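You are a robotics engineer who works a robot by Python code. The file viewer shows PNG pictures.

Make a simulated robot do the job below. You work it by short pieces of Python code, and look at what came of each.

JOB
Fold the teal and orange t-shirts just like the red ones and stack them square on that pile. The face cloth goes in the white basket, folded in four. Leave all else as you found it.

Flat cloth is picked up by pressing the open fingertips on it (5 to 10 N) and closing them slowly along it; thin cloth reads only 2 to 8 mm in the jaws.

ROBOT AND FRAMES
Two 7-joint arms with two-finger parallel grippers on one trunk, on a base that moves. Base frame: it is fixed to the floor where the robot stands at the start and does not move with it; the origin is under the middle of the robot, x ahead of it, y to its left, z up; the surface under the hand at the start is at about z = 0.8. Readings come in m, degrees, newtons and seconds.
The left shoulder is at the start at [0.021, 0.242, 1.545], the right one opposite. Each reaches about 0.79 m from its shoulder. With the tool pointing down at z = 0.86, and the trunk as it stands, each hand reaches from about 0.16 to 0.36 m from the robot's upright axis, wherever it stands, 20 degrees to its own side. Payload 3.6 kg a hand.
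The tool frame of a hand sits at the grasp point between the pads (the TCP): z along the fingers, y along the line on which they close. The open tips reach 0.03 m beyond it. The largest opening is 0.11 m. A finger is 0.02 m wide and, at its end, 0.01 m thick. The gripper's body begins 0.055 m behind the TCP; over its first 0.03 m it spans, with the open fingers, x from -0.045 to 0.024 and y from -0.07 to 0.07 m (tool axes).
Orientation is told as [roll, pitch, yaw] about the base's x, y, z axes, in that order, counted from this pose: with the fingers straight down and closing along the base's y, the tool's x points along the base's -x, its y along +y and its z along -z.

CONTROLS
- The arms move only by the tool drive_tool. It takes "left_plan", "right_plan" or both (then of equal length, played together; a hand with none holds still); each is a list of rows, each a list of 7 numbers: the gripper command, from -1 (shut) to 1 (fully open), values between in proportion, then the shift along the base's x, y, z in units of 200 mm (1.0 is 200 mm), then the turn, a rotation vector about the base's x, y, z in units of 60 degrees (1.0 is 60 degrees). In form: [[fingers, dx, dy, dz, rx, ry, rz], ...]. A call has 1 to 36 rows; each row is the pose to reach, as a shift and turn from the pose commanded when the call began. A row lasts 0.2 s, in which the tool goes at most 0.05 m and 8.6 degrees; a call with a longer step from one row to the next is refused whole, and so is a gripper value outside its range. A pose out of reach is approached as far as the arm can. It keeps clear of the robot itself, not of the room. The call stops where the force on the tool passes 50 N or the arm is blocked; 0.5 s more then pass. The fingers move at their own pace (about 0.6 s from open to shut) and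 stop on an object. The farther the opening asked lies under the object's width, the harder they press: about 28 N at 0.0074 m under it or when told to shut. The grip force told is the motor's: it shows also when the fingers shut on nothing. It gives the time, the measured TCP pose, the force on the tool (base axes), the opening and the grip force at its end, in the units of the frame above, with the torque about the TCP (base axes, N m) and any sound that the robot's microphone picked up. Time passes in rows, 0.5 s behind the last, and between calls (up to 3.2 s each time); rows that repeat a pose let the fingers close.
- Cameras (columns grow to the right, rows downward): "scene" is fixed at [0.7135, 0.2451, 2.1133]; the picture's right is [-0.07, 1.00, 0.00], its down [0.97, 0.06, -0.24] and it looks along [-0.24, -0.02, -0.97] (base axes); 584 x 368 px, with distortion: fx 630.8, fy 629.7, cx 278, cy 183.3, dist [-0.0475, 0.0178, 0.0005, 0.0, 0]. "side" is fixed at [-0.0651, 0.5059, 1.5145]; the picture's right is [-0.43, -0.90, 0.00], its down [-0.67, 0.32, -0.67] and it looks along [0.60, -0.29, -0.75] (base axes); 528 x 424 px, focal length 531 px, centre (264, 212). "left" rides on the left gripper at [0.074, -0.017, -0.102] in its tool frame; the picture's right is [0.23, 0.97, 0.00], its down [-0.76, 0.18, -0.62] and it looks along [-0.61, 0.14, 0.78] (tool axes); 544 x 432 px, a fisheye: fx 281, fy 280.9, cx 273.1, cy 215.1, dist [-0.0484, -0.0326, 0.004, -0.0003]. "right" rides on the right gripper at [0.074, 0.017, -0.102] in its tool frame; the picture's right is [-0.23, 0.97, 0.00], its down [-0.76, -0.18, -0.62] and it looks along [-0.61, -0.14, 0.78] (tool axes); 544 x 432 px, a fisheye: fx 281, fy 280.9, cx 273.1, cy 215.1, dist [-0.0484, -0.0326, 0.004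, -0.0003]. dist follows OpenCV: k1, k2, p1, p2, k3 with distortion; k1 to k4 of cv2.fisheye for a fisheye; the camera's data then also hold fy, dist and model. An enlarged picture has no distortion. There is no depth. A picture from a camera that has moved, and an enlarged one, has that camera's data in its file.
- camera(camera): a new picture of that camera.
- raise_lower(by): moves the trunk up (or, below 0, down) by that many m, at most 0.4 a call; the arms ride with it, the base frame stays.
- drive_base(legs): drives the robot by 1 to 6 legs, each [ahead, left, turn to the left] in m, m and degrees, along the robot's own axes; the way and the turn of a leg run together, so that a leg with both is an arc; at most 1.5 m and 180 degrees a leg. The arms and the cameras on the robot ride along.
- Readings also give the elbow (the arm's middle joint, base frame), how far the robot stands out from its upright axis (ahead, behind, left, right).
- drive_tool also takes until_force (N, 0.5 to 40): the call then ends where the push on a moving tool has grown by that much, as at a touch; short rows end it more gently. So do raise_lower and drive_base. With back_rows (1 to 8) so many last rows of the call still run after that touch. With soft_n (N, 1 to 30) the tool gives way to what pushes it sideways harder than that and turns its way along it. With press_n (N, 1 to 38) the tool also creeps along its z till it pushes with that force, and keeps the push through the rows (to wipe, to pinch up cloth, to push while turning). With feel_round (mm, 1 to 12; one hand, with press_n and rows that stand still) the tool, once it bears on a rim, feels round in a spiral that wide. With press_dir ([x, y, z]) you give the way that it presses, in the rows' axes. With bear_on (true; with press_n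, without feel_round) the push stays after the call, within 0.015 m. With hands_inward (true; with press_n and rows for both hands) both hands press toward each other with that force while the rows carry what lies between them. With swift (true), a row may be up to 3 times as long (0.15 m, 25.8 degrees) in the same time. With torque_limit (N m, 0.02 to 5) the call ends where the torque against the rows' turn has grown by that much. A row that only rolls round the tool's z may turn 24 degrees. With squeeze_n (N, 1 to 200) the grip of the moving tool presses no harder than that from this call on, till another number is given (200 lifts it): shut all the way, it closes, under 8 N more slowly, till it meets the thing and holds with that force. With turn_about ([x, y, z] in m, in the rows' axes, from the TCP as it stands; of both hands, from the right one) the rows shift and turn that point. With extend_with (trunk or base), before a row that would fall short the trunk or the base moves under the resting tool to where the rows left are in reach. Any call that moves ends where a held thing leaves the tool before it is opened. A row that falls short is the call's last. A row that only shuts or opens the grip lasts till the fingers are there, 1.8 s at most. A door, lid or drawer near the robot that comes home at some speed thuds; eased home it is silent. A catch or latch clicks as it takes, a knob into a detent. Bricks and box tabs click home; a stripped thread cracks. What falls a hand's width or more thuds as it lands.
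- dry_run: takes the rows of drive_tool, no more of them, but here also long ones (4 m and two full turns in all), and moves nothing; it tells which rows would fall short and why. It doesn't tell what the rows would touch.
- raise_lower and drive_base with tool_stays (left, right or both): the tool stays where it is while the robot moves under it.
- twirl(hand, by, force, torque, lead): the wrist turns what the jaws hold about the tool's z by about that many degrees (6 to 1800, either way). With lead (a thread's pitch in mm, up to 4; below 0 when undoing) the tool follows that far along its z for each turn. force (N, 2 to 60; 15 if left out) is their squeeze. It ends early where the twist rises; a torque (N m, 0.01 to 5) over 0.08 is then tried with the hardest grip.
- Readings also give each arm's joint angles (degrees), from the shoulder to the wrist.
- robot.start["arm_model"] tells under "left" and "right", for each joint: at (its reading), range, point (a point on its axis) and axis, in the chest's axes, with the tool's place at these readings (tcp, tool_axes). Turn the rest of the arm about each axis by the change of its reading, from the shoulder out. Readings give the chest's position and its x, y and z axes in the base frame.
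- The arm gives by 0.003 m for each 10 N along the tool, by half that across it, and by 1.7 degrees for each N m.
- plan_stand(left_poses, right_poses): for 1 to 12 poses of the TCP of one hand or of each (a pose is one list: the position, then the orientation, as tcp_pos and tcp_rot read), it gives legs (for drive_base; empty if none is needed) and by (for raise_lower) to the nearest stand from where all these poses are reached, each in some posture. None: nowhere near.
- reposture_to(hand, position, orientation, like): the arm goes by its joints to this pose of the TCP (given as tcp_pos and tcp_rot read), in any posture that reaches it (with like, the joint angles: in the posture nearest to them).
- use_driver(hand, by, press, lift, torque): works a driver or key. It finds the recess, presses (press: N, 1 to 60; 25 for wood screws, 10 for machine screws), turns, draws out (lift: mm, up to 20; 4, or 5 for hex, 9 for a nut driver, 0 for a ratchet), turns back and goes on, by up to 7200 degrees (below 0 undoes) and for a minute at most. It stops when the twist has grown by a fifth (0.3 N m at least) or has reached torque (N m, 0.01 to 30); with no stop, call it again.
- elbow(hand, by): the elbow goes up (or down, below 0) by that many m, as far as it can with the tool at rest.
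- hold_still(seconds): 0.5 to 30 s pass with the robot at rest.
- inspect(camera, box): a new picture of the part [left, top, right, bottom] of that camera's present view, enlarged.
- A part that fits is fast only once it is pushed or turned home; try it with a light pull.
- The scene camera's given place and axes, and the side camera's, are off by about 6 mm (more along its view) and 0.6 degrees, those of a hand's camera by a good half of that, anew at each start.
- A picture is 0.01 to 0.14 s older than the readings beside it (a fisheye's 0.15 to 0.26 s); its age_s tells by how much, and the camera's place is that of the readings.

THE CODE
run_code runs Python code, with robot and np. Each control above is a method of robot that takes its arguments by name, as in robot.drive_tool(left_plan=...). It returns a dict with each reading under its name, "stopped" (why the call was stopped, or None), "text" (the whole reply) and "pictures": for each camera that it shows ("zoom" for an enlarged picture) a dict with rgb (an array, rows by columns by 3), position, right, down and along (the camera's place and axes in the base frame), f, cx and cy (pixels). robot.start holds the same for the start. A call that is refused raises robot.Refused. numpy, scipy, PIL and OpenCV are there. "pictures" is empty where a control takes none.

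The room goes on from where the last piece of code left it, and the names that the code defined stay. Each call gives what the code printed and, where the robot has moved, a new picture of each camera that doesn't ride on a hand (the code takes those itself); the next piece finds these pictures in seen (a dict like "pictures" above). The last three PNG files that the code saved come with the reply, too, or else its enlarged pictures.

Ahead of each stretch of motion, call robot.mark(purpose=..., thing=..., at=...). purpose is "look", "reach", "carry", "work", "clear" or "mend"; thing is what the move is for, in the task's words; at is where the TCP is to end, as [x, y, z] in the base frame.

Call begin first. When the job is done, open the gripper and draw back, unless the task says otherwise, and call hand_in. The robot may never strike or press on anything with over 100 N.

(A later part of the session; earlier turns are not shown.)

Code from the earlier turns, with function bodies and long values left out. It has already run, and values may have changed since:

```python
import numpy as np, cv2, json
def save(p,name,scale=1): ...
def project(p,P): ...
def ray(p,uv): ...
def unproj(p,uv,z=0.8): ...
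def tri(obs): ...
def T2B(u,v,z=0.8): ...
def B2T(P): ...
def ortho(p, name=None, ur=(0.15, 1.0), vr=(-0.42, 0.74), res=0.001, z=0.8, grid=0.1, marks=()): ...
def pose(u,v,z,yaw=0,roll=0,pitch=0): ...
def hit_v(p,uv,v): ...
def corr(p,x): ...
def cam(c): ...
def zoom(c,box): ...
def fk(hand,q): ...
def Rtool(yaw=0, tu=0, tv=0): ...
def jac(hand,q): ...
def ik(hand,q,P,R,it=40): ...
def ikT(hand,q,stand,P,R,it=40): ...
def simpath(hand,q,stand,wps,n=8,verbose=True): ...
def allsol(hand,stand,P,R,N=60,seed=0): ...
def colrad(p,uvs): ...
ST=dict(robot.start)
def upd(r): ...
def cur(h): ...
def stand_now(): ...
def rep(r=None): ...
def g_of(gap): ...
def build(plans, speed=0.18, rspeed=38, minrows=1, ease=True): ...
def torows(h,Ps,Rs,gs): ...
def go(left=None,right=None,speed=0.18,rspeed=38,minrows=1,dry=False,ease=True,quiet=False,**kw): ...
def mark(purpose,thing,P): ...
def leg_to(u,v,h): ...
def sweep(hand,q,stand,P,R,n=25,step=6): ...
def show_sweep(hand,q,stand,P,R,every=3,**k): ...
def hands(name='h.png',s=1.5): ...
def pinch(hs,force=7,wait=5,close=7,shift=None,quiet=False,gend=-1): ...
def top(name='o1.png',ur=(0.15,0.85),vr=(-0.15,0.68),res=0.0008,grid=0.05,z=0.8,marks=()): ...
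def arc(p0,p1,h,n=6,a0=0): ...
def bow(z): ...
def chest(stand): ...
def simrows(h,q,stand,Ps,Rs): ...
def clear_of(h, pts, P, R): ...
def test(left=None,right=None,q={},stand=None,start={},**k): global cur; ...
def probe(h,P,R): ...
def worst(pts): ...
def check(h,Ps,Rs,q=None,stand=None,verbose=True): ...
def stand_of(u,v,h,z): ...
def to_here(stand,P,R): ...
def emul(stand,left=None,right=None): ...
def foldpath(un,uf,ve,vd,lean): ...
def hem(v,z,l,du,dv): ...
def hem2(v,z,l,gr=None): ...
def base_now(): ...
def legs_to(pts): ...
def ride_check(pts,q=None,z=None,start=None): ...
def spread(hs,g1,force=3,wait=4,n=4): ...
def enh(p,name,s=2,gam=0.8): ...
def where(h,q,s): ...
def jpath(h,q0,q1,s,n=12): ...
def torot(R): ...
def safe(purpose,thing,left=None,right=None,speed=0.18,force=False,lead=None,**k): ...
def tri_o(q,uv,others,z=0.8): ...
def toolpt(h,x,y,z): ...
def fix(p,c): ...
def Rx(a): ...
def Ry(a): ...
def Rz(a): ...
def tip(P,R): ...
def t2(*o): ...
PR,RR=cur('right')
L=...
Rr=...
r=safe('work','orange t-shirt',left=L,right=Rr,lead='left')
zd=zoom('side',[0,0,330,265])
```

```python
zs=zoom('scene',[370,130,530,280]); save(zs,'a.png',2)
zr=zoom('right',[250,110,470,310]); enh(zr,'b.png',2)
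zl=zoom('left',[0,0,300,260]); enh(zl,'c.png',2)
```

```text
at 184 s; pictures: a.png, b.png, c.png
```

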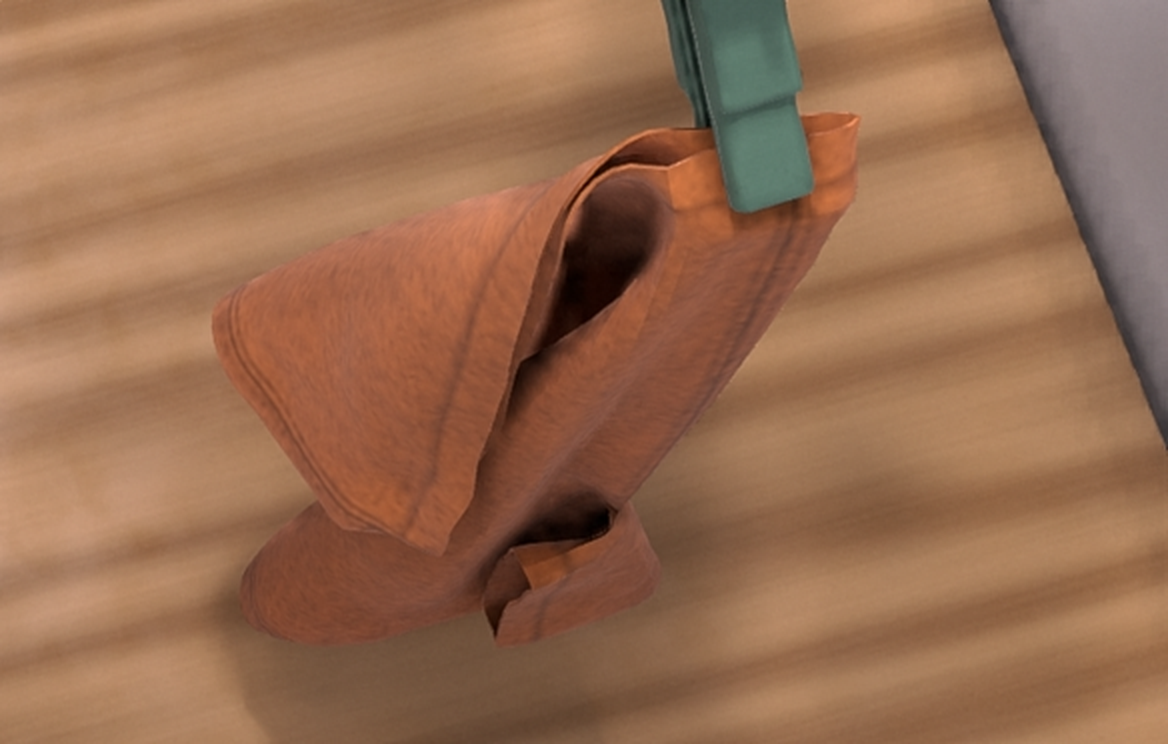

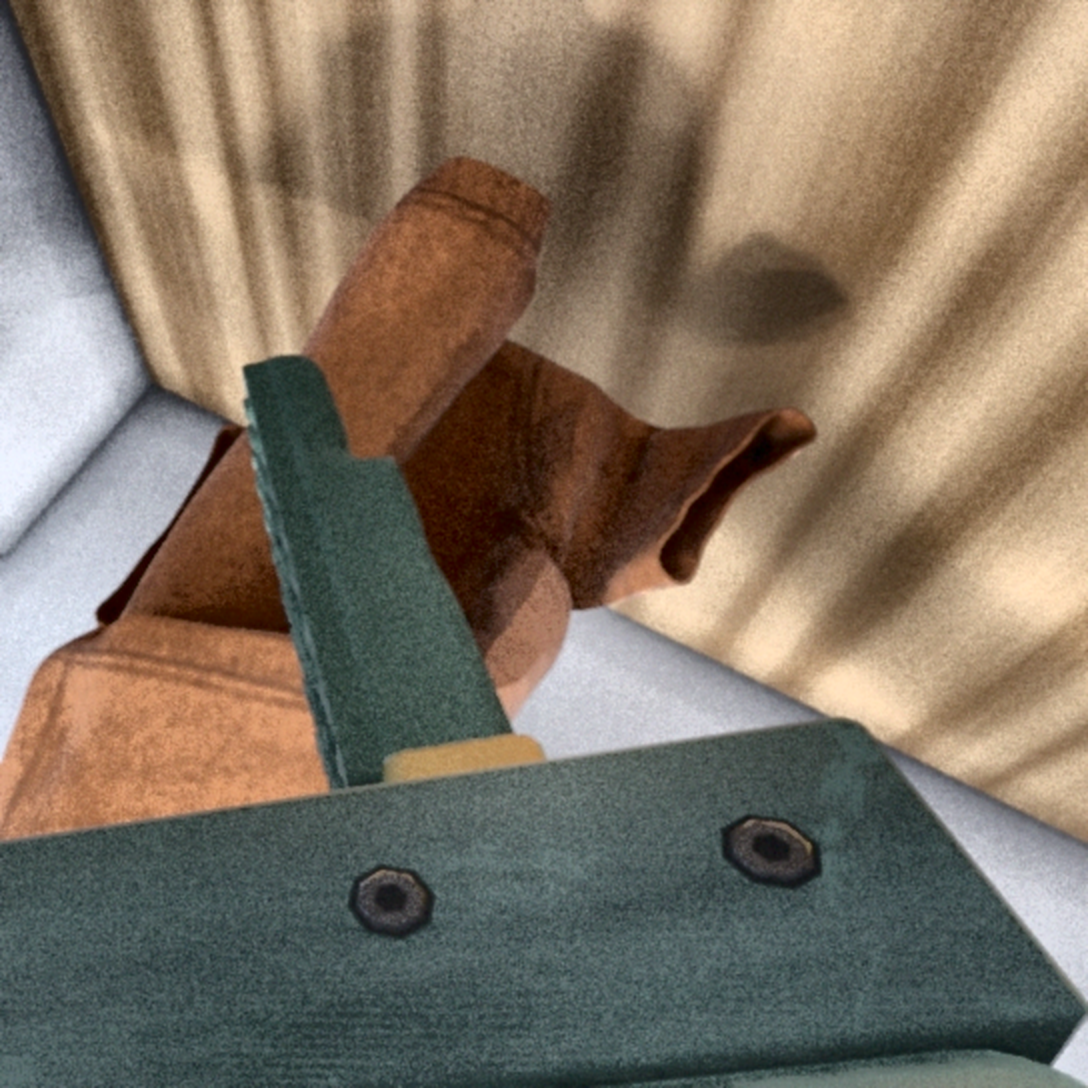

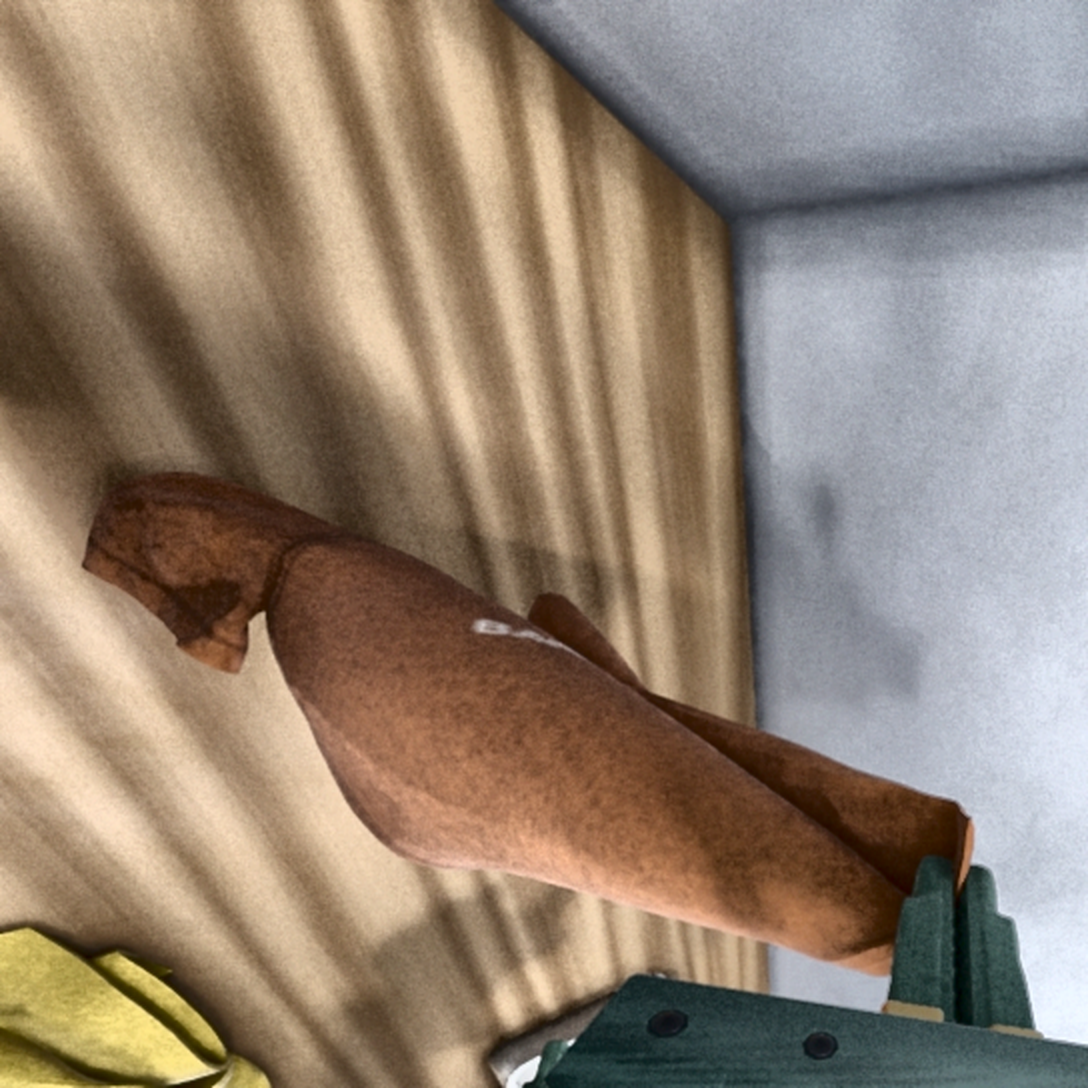

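```python
zs=zoom('scene',[370,130,530,280]); save(zs,'a.png',2)
zr=zoom('right',[210,110,470,310]); enh(zr,'b.png',2)
pl,pr=hands()
```

```text
at 185 s; pictures: a.png, b.png, h.png
```

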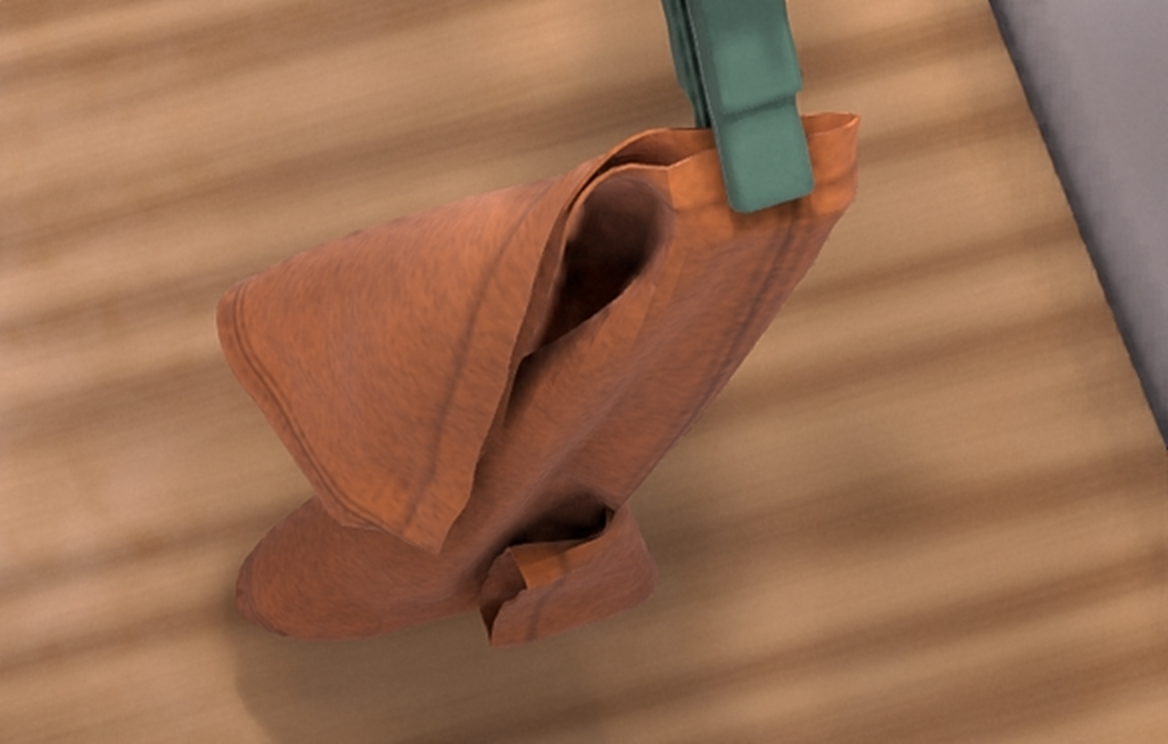

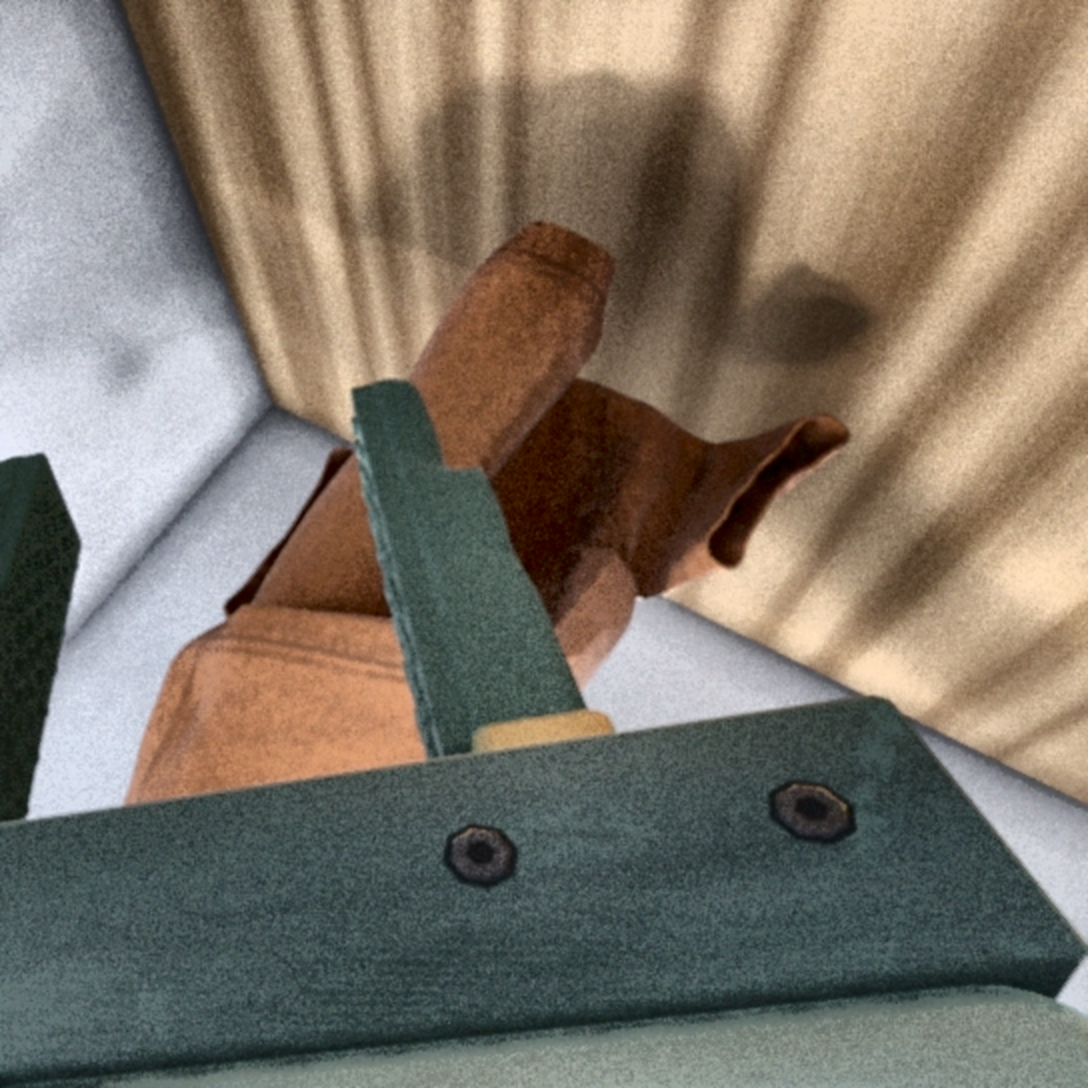

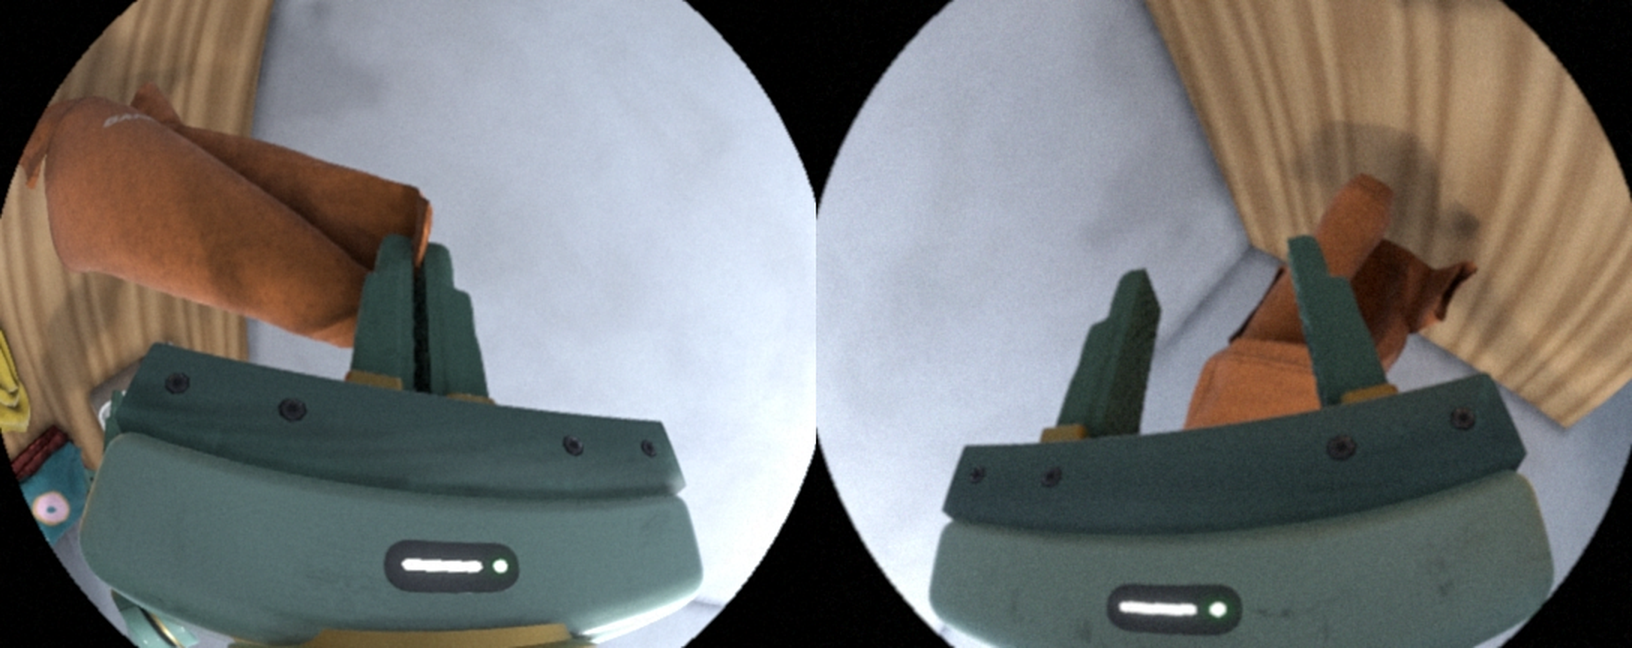

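```python
print('corner',t2((zs,438,550),(zr,180,655)))
print('seam kink',t2((zs,340,522),(zr,245,607)))
for px in ((240,385),(270,430),(300,470)):
    print('seam',t2((zs,*px),(zr,390,618)))
print('hem',t2((zs,470,495),(zr,150,745)),t2((zs,480,460),(zr,128,803)))
print('lowest',t2((zs,240,595),(zr,545,225)))
print('left sleeve',t2((zs,492,643),(zr,230,610)))
```

```text
corner (array([0.6529, 0.2487, 1.1013]), [0.0052, 0.0052])
seam kink (array([0.6328, 0.226 , 1.0774]), [0.0053, 0.0053])
seam (array([0.5794, 0.2091, 1.0606]), [0.0015, 0.0015])
seam (array([0.59  , 0.2184, 1.0555]), [0.0085, 0.0085])
seam (array([0.5997, 0.2277, 1.0509]), [0.0148, 0.0148])
hem (array([0.6422, 0.2554, 1.1334]), [0.0046, 0.0046]) (array([0.6348, 0.2562, 1.1539]), [0.0044, 0.0044])
lowest (array([0.6309, 0.2207, 0.8927]), [0.0042, 0.0042])
left sleeve (array([0.674 , 0.271 , 1.0691]), [0.0175, 0.0175])
at 185 s; pictures: none, as the robot has not moved
```

```python
print(test(left=[((0.58,0.29,1.345),Rtool(-135,57,0),None),((0.575,0.28,1.35),Rtool(-175,55,-5),None)]))
print(np.round(Rtool(-175,55,-5),2))
qL=np.array(ST['left_joint angles'],float); s=stand_now()
q2=qL.copy(); q2[6]-=82
w=where('left',q2,s); print(np.round(w[0],3)); print(np.round(w[1],2))
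```

```text
left OK err 0.000 mg [108.  40.  98.  24. 103.  45.  91.] wall 0.049 elb 0.044 worst 0.001 low 1.166 q [  59.   31.  -49.  119.   61. -112.  -81.] elb [0.32  0.526 1.316]
(True, {'left': array([  58.5314,   31.4765,  -49.3013,  119.4008,   61.2212, -112.2171,  -80.6441])})
[[ 0.58  0.01  0.82]
 [ 0.13 -0.99 -0.07]
 [ 0.81  0.15 -0.57]]
[0.579 0.299 1.34 ]
[[ 0.5   0.1   0.86]
 [ 0.11 -0.99  0.06]
 [ 0.86  0.06 -0.5 ]]
at 185 s; pictures: none, as the robot has not moved
```

```python
PL,RL=cur('left')
w0=where('left',qL,s); Rn=RL@(w0[1].T@w[1])
print(np.round(Rn,2), torot(Rn), ST['left_tcp_rot'], torot(RL))
mark('work','orange t-shirt',PL)
r=upd(robot.reposture_to(hand='left',position=[float(x) for x in T2B(*PL)],orientation=[float(x) for x in torot(Rn)],like=[float(x) for x in q2])); rep(r)
```

```text
[[ 0.49  0.1   0.86]
 [ 0.11 -0.99  0.06]
 [ 0.86  0.06 -0.5 ]] [6.9994142318485135, 59.7093902131091, -148.23854711645285] [59.9, 3.4, -68.3] [59.9, 3.400000000000005, -68.30000000000001]
stopped: None t 187.4
left T [0.5805 0.2993 1.3413] z-ax [ 0.86  0.06 -0.5 ] yaw -174 gap 0.0026 F [0.6 0.6 0. ] elb [0.327 0.561 1.397] q [  78.   40.  -77.  120.   58. -106.  -64.]
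right T [0.5538 0.07   1.1111] z-ax [ 0.68  0.38 -0.63] yaw 84 gap 0.0496 F [-0.4  0.4 -0.1] elb [ 0.253 -0.236  1.226] q [ 36.  30. -60. 103.  32. -60. -12.]
stand [0.058 0.139 0.3   1.45 ]
at 187 s; pictures: scene, side
```

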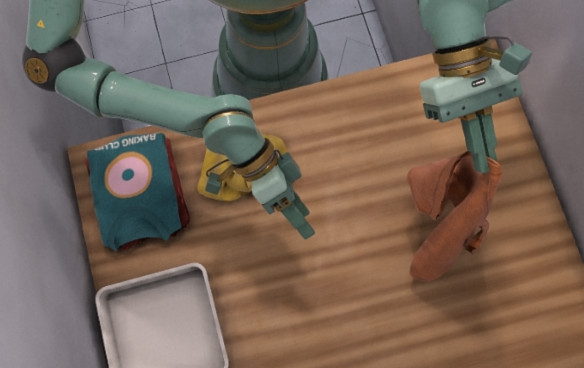

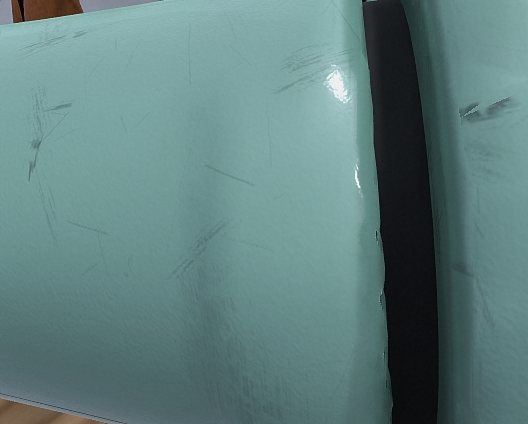

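```python
zs=zoom('scene',[370,120,530,280]); save(zs,'a.png',2)
zr=zoom('right',[210,110,470,310]); enh(zr,'b.png',2)
pl,pr=hands()
```

```text
at 190 s; pictures: a.png, b.png, h.png
```

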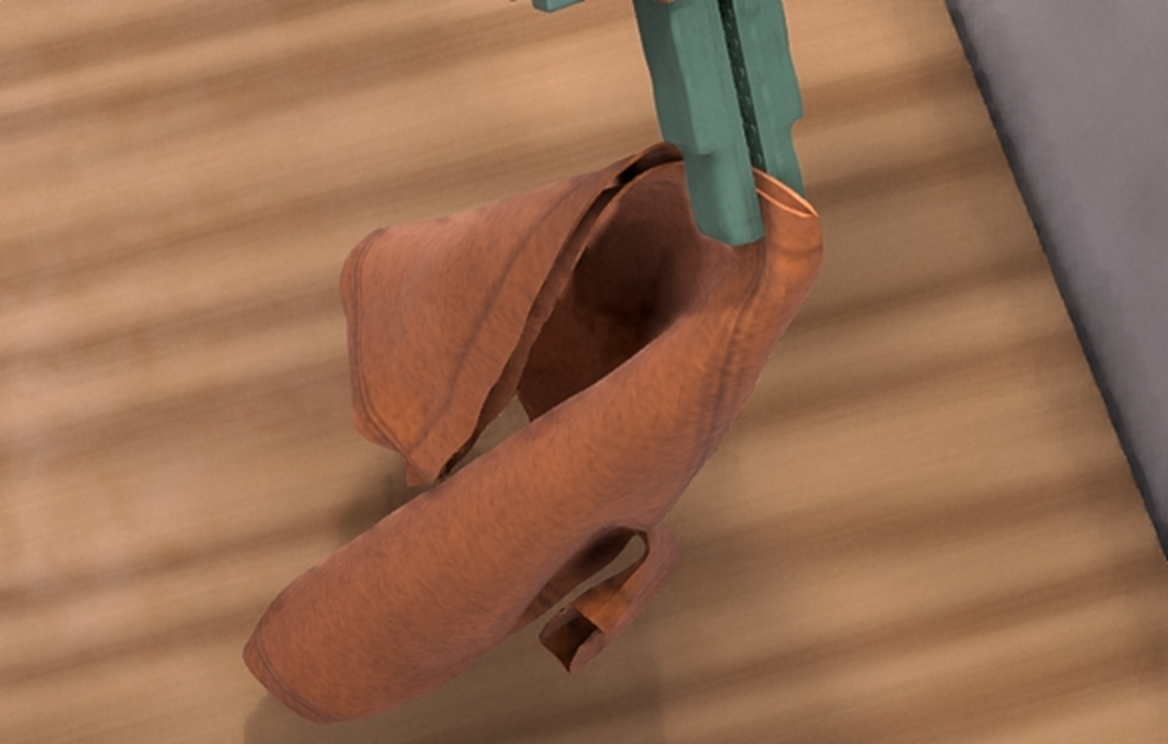

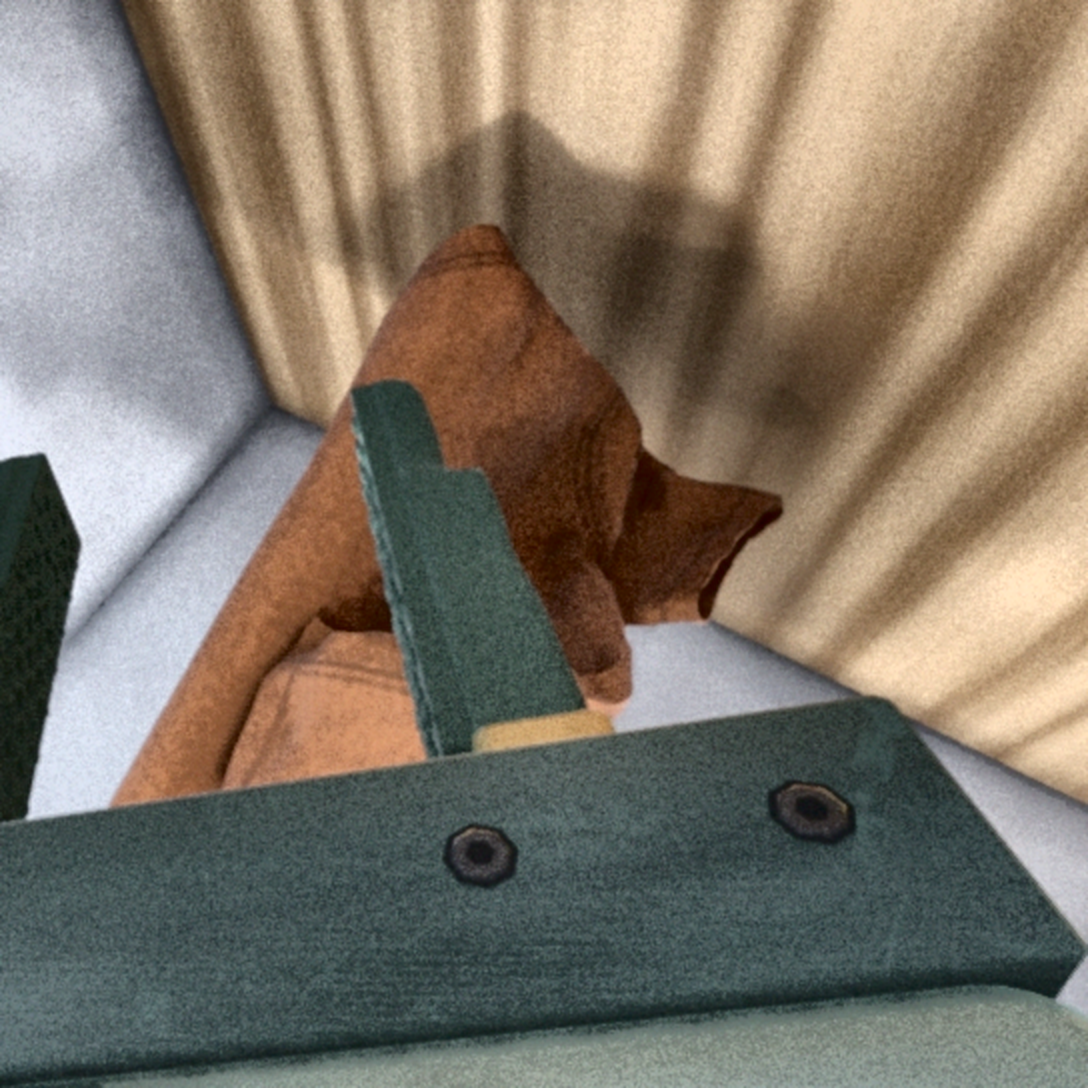

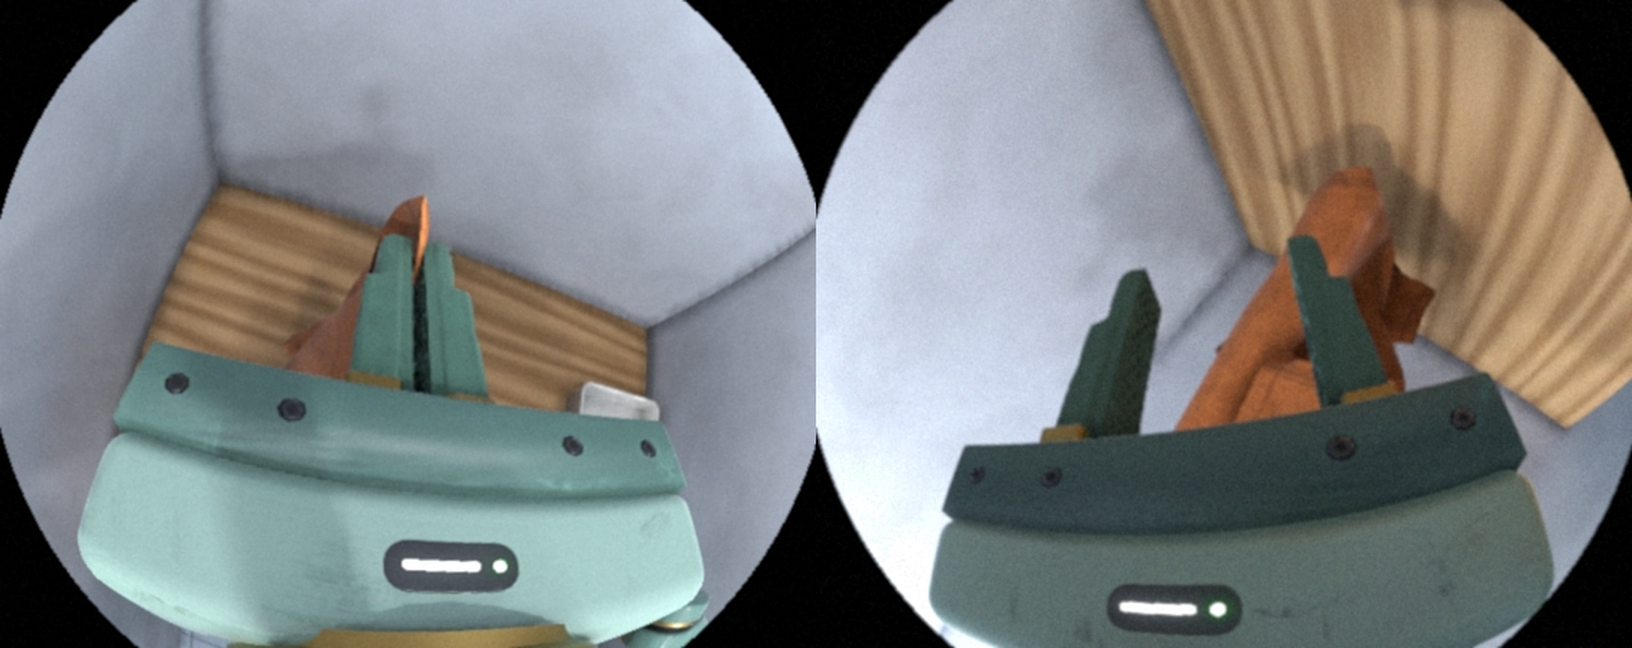

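```python
print(r['text'][:600])
from scipy.spatial.transform import Rotation as _Ro, Slerp as _Sl
def wpath(P0,R0,W1,R1,n=5,g=None,bow=(0,0,0)):
    W0=np.array(P0)-0.19*R0[:,2]; sl=_Sl([0,1],_Ro.from_matrix([R0,R1])); out=[]
    for t in np.linspace(0,1,n+1)[1:]:
        R=sl(t).as_matrix(); W=W0+(np.array(W1)-W0)*t+np.array(bow)*4*t*(1-t)
        out.append((W+0.19*R[:,2],R,g))
    return out
PL,RL=cur('left')
for az,W in ((-120,(0.60,0.42,1.42)),(-120,(0.60,0.40,1.42)),(-110,(0.61,0.40,1.42)),(-130,(0.62,0.40,1.42))):
    R1=Rz(az)@Rtool(-90,58,0)
    wl=wpath(PL,RL,W,R1,bow=(0.03,-0.02,0))
    print(az,np.round(wl[-1][0],3),round(np.degrees(_Ro.from_matrix(R1@RL.T).magnitude())),end=' '); test(left=wl)
```

```text
clock: 187.4
left_tcp_pos: [0.4456, 0.4775, 1.3413]
left_tcp_rot: [7.1, 59.6, -148.2]
left_contact_force: [0.4, 0.8, 0.0]
left_wrist_torque: [-0.13, 0.1, -0.04]
left_finger_gap: 0.0026
left_gripper_force: 28.3
left_joint angles: [77.6, 40.0, -77.2, 119.7, 57.7, -105.5, -64.2]
left_elbow: [0.119, 0.639, 1.3971]
right_tcp_pos: [0.4978, 0.2526, 1.1111]
right_tcp_rot: [-48.7, -18.6, 123.5]
right_contact_force: [-0.5, 0.2, -0.1]
right_wrist_torque: [0.0, -0.06, -0.05]
right_finger_gap: 0.0496
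right_gripper_force: 0.1
right_joint angles: [35.6, 30.2, -60.0, 102.7, 32.2, -59.7, -12.3]
right_elbow: [0
-120 [0.519 0.28  1.319] 98 left BAD err 0.004 mg [92. 51. 70. 27.  2. 30. 33.] wall 0.016 elb 0.011 worst 0.007 low 1.252 q [  62.   28.  -40.   70.  162. -134. -115.] elb [0.337 0.499 1.322]
-120 [0.519 0.26  1.319] 98 left BAD err 0.000 mg [92. 52. 70. 27.  2. 39. 34.] wall 0.017 elb 0.012 worst 0.008 low 1.269 q [  66.   29.  -49.   70.  162. -125. -122.] elb [0.343 0.512 1.349]
-110 [0.555 0.249 1.319] 92 left OK err 0.000 mg [92. 53. 70. 27.  4. 60. 37.] wall 0.017 elb 0.012 worst 0.008 low 1.270 q [  75.   31.  -65.   66.  160. -104. -134.] elb [0.349 0.52  1.383]
-130 [0.516 0.277 1.319] 105 left BAD err 0.046 mg [92. 45. 70. 27.  2. 22. 30.] wall 0.017 elb 0.012 worst 0.008 low 1.268 q [  61.   24.  -37.   66.  162. -142. -116.] elb [0.341 0.508 1.34 ]
at 190 s; pictures: none, as the robot has not moved
```

```python
qlow=np.array([41,16,-31,120,40,-119,-99.])
for az,W in ((-120,(0.60,0.42,1.42)),(-120,(0.60,0.40,1.42)),(-110,(0.61,0.40,1.42)),(-110,(0.59,0.42,1.42)),(-115,(0.60,0.41,1.44))):
    R1=Rz(az)@Rtool(-90,58,0)
    wl=wpath(PL,RL,W,R1,bow=(0.03,-0.02,0))
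    print(az,np.round(wl[-1][0],3),end=' '); test(left=wl,q={'left':qlow})
```

```text
-120 [0.519 0.28  1.319] left BAD err 0.004 mg [108.  35. 107.  27.   2.  26.  55.] wall 0.076 elb 0.071 worst 0.006 low 1.165 q [  62.   28.  -40.   70.  162. -134. -115.] elb [0.337 0.499 1.322]
-120 [0.519 0.26  1.319] left OK err 0.000 mg [108.  34. 113.  27.   4.  25.  55.] wall 0.090 elb 0.085 worst 0.006 low 1.165 q [  60.   22.  -34.   70.  160. -139. -109.] elb [0.342 0.485 1.32 ]
-110 [0.555 0.249 1.319] left OK err 0.000 mg [108.  33. 116.  27.  17.  29.  55.] wall 0.114 elb 0.109 worst 0.006 low 1.165 q [  60.   17.  -26.   66.  147. -135. -109.] elb [0.348 0.461 1.314]
-110 [0.535 0.269 1.319] left OK err 0.000 mg [108.  35. 117.  27.  14.  30.  57.] wall 0.088 elb 0.083 worst 0.006 low 1.165 q [  56.   22.  -26.   73.  150. -134. -107.] elb [0.333 0.487 1.305]
-115 [0.532 0.264 1.339] left OK err 0.000 mg [108.  34. 117.  27.   7.  26.  58.] wall 0.091 elb 0.086 worst 0.006 low 1.165 q [  61.   22.  -30.   70.  157. -138. -106.] elb [0.345 0.484 1.325]
at 190 s; pictures: none, as the robot has not moved
```

```python
mark('work','orange t-shirt',cur('left')[0])
r=upd(robot.elbow(hand='left',by=-0.19)); rep(r)
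PL,RL=cur('left')
R1=Rz(-106)@Rtool(-90,58,0)
wl=wpath(PL,RL,(0.60,0.41,1.42),R1,bow=(0.03,-0.02,0))
print(np.round(wl[-1][0],3)); ok,_=test(left=wl)
```

```text
stopped: None t 192.0
left T [0.5797 0.2997 1.3409] z-ax [ 0.86  0.06 -0.5 ] yaw -174 gap 0.0026 F [0.5 0.5 0. ] elb [0.277 0.403 1.21 ] q [  36.    6.  -23.  120.   33. -118. -111.]
right T [0.5537 0.0697 1.1111] z-ax [ 0.68  0.38 -0.63] yaw 84 gap 0.0496 F [-0.2  0.3 -0.4] elb [ 0.253 -0.236  1.226] q [ 36.  30. -60. 103.  32. -60. -12.]
stand [0.058 0.139 0.3   1.449]
[0.556 0.255 1.319]
left OK err 0.000 mg [103.  22. 125.  27.  21.  19.  54.] wall 0.135 elb 0.130 worst 0.008 low 1.142 q [  55.   12.  -13.   70.  143. -145.  -98.] elb [0.342 0.44  1.293]
at 192 s; pictures: scene, side
```

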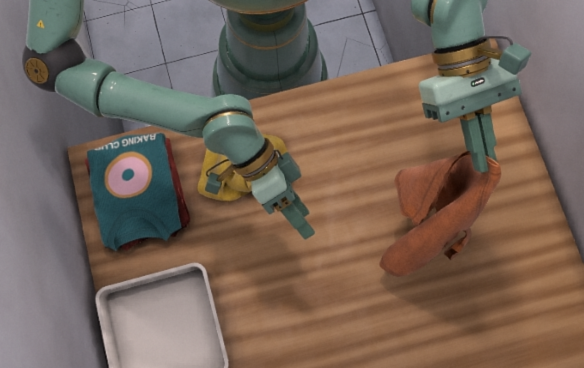

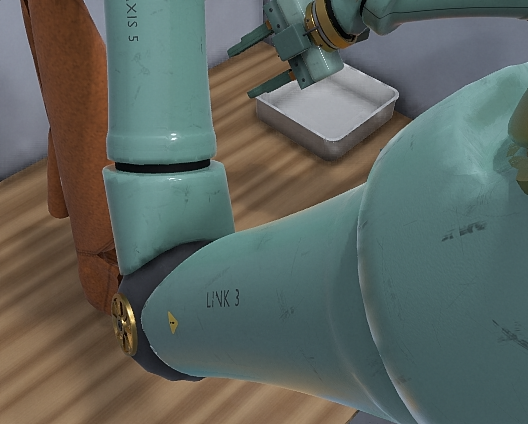

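```python
PR,RR=cur('right')
R1=Rz(-104)@Rtool(-90,60,0)
wl=wpath(PL,RL,(0.60,0.425,1.42),R1,bow=(0.03,-0.02,0))
Rr1=Rz(92)@Rtool(0,68,0)
wr=wpath(PR,RR,np.array((0.50,0.085,1.11))-0.19*Rr1[:,2],Rr1,g=g_of(0.05))
print(np.round(wl[-1][0],3),np.round(wr[-1][0],3)); ok,_=test(left=wl,right=wr)
if ok:
    r=safe('work','orange t-shirt',left=wl,right=wr,lead='left',rspeed=28)
```

```text
[0.56  0.265 1.325] [0.5   0.085 1.11 ]
left OK err 0.000 mg [103.  22. 125.  27.  21.  20.  54.] wall 0.130 elb 0.125 worst 0.007 low 1.142 q [  55.   13.  -11.   69.  143. -144.  -98.] elb [0.341 0.445 1.293]
right OK err 0.000 mg [102.  54.  78.  42.  27. 102. 103.] wall 0.037 elb 0.032 worst 0.024 low 1.058 q [ 42.  32. -61.  78. 137. -62. -69.] elb [ 0.272 -0.247  1.248]
left OK err 0.000 mg [103.  23. 125.  26.  21.  20.  54.] wall 0.129 elb 0.124 worst 0.007 low 1.141 q [  55.   13.  -12.   69.  143. -144.  -98.] elb [0.341 0.446 1.294]
right OK err 0.000 mg [102.  53.  78.  42.  27. 102. 103.] wall 0.037 elb 0.032 worst 0.024 low 1.058 q [ 41.  32. -60.  78. 137. -62. -69.] elb [ 0.271 -0.247  1.247]
12 rows; every row is in reach
17 rows
stopped: None t 199.1
left T [0.5607 0.2655 1.3254] z-ax [-0.21 -0.84 -0.5 ] yaw 166 gap 0.0026 F [0.3 0.2 0. ] elb [0.34  0.452 1.296] q [  55.   14.  -14.   69.  143. -141. -100.]
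right T [0.5008 0.0854 1.1097] z-ax [-0.03  0.93 -0.37] yaw 92 gap 0.0496 F [-0.1  0.1 -0.6] elb [ 0.269 -0.245  1.245] q [ 40.  32. -59.  78. 136. -63. -68.]
stand [0.059 0.139 0.3   1.449]
at 199 s; pictures: scene, side
```

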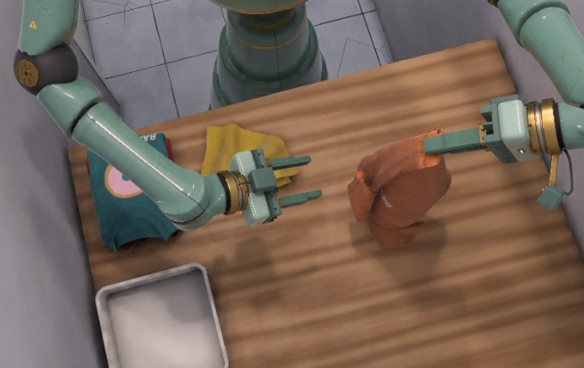

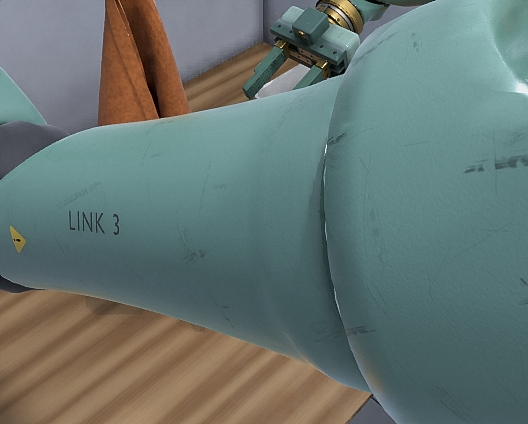

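```python
zs=zoom('scene',[300,110,480,260]); save(zs,'a.png',2)
pl,pr=hands()
zr=zoom('right',[150,60,400,290]); enh(zr,'b.png',2)
```

```text
at 204 s; pictures: a.png, h.png, b.png
```

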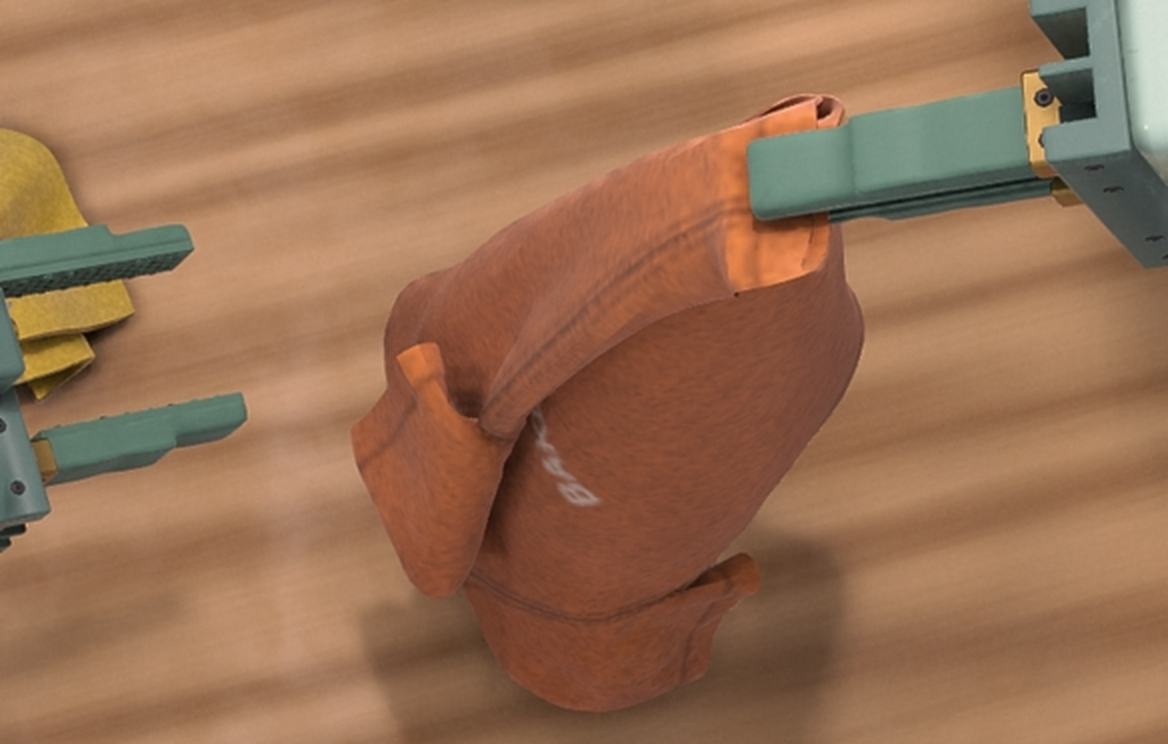

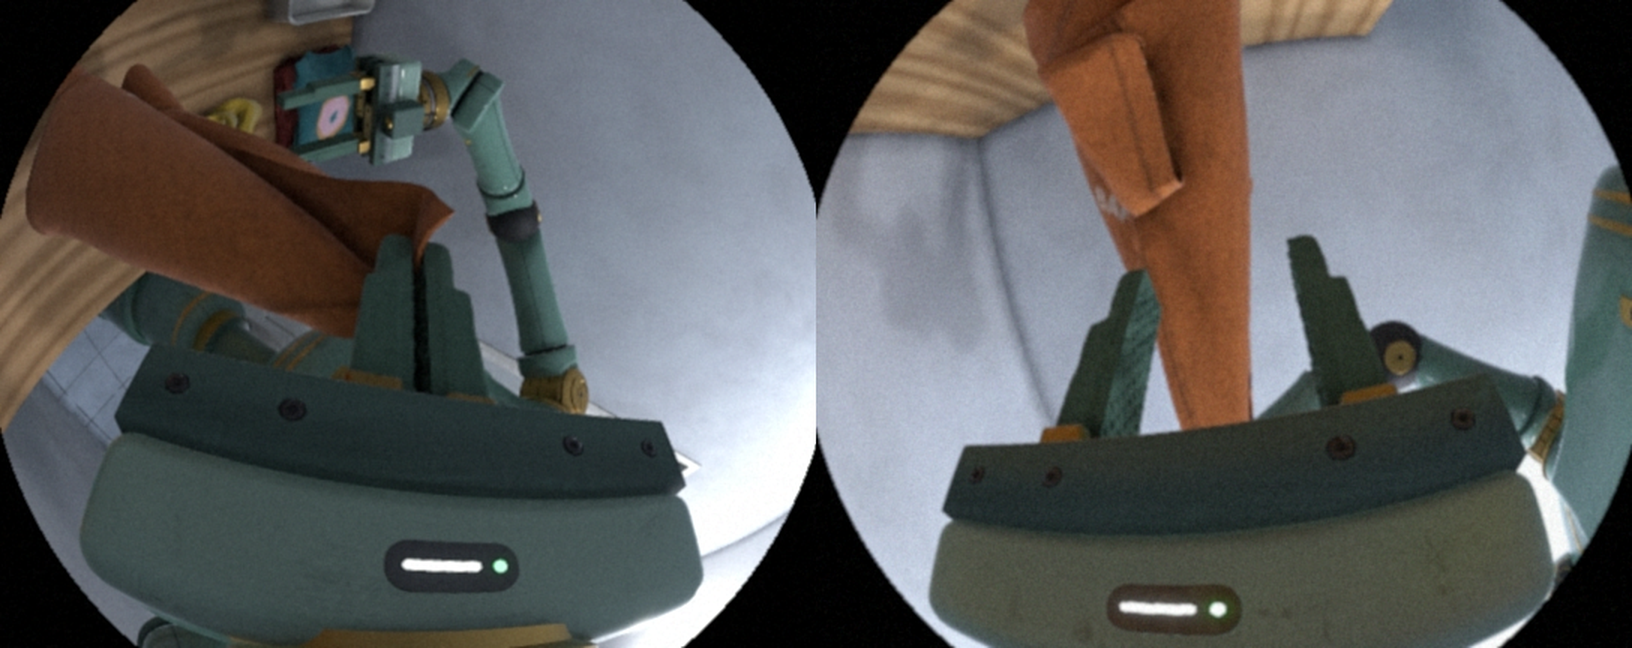

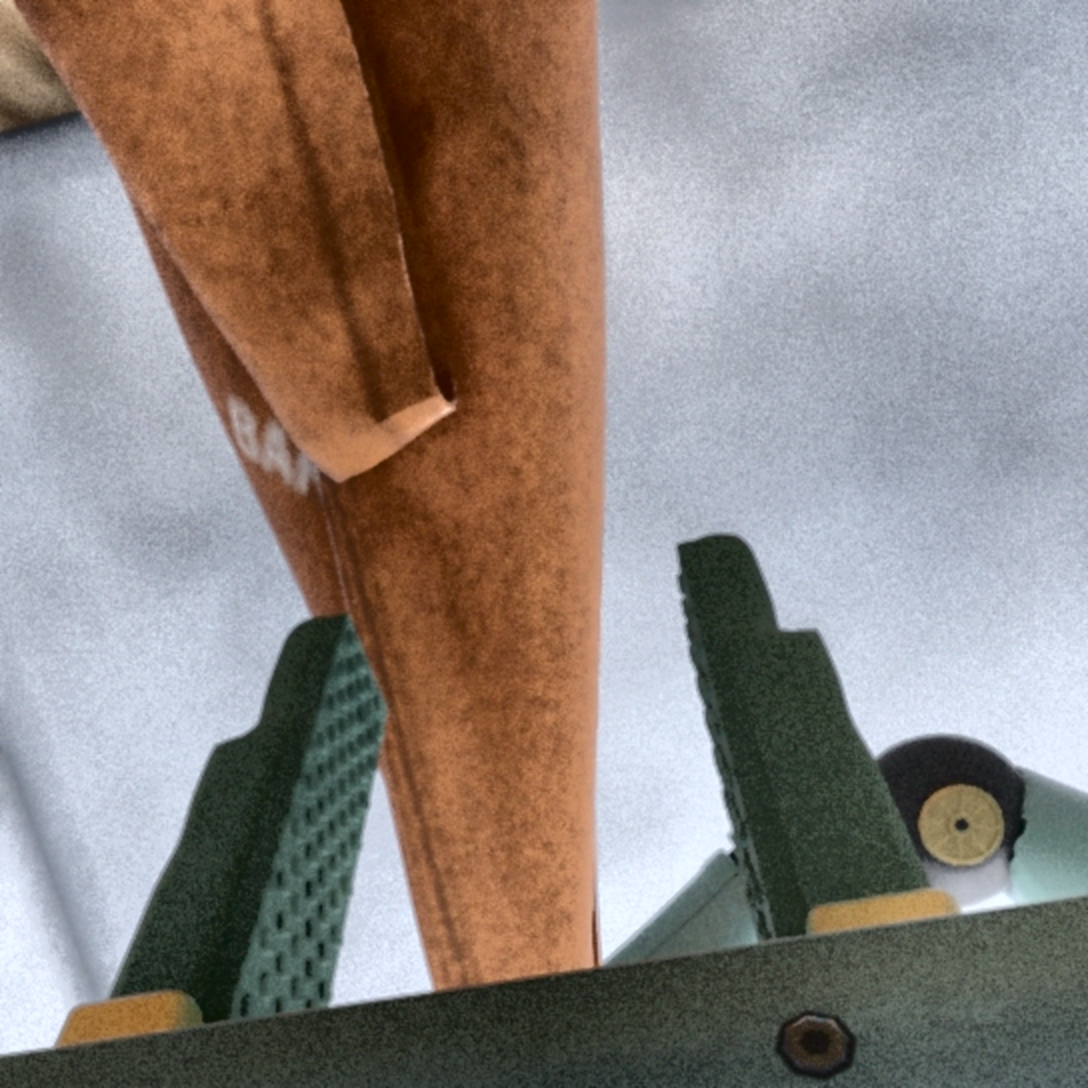

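```python
zd=zoom('side',[60,0,240,140]); save(zd,'a.png',2)
pl,pr=hands()
zr=zoom('right',[200,20,340,220]); enh(zr,'b.png',2)
for z in (1.0,1.05,1.1,1.15,1.2): print(z,np.round(project(zd,T2B(0.5,0.27,z))*2))
```

```text
1.0 [ 693. 1319.]
1.05 [ 663. 1160.]
1.1 [629. 981.]
1.15 [590. 779.]
1.2 [546. 548.]
at 204 s; pictures: a.png, h.png, b.png
```

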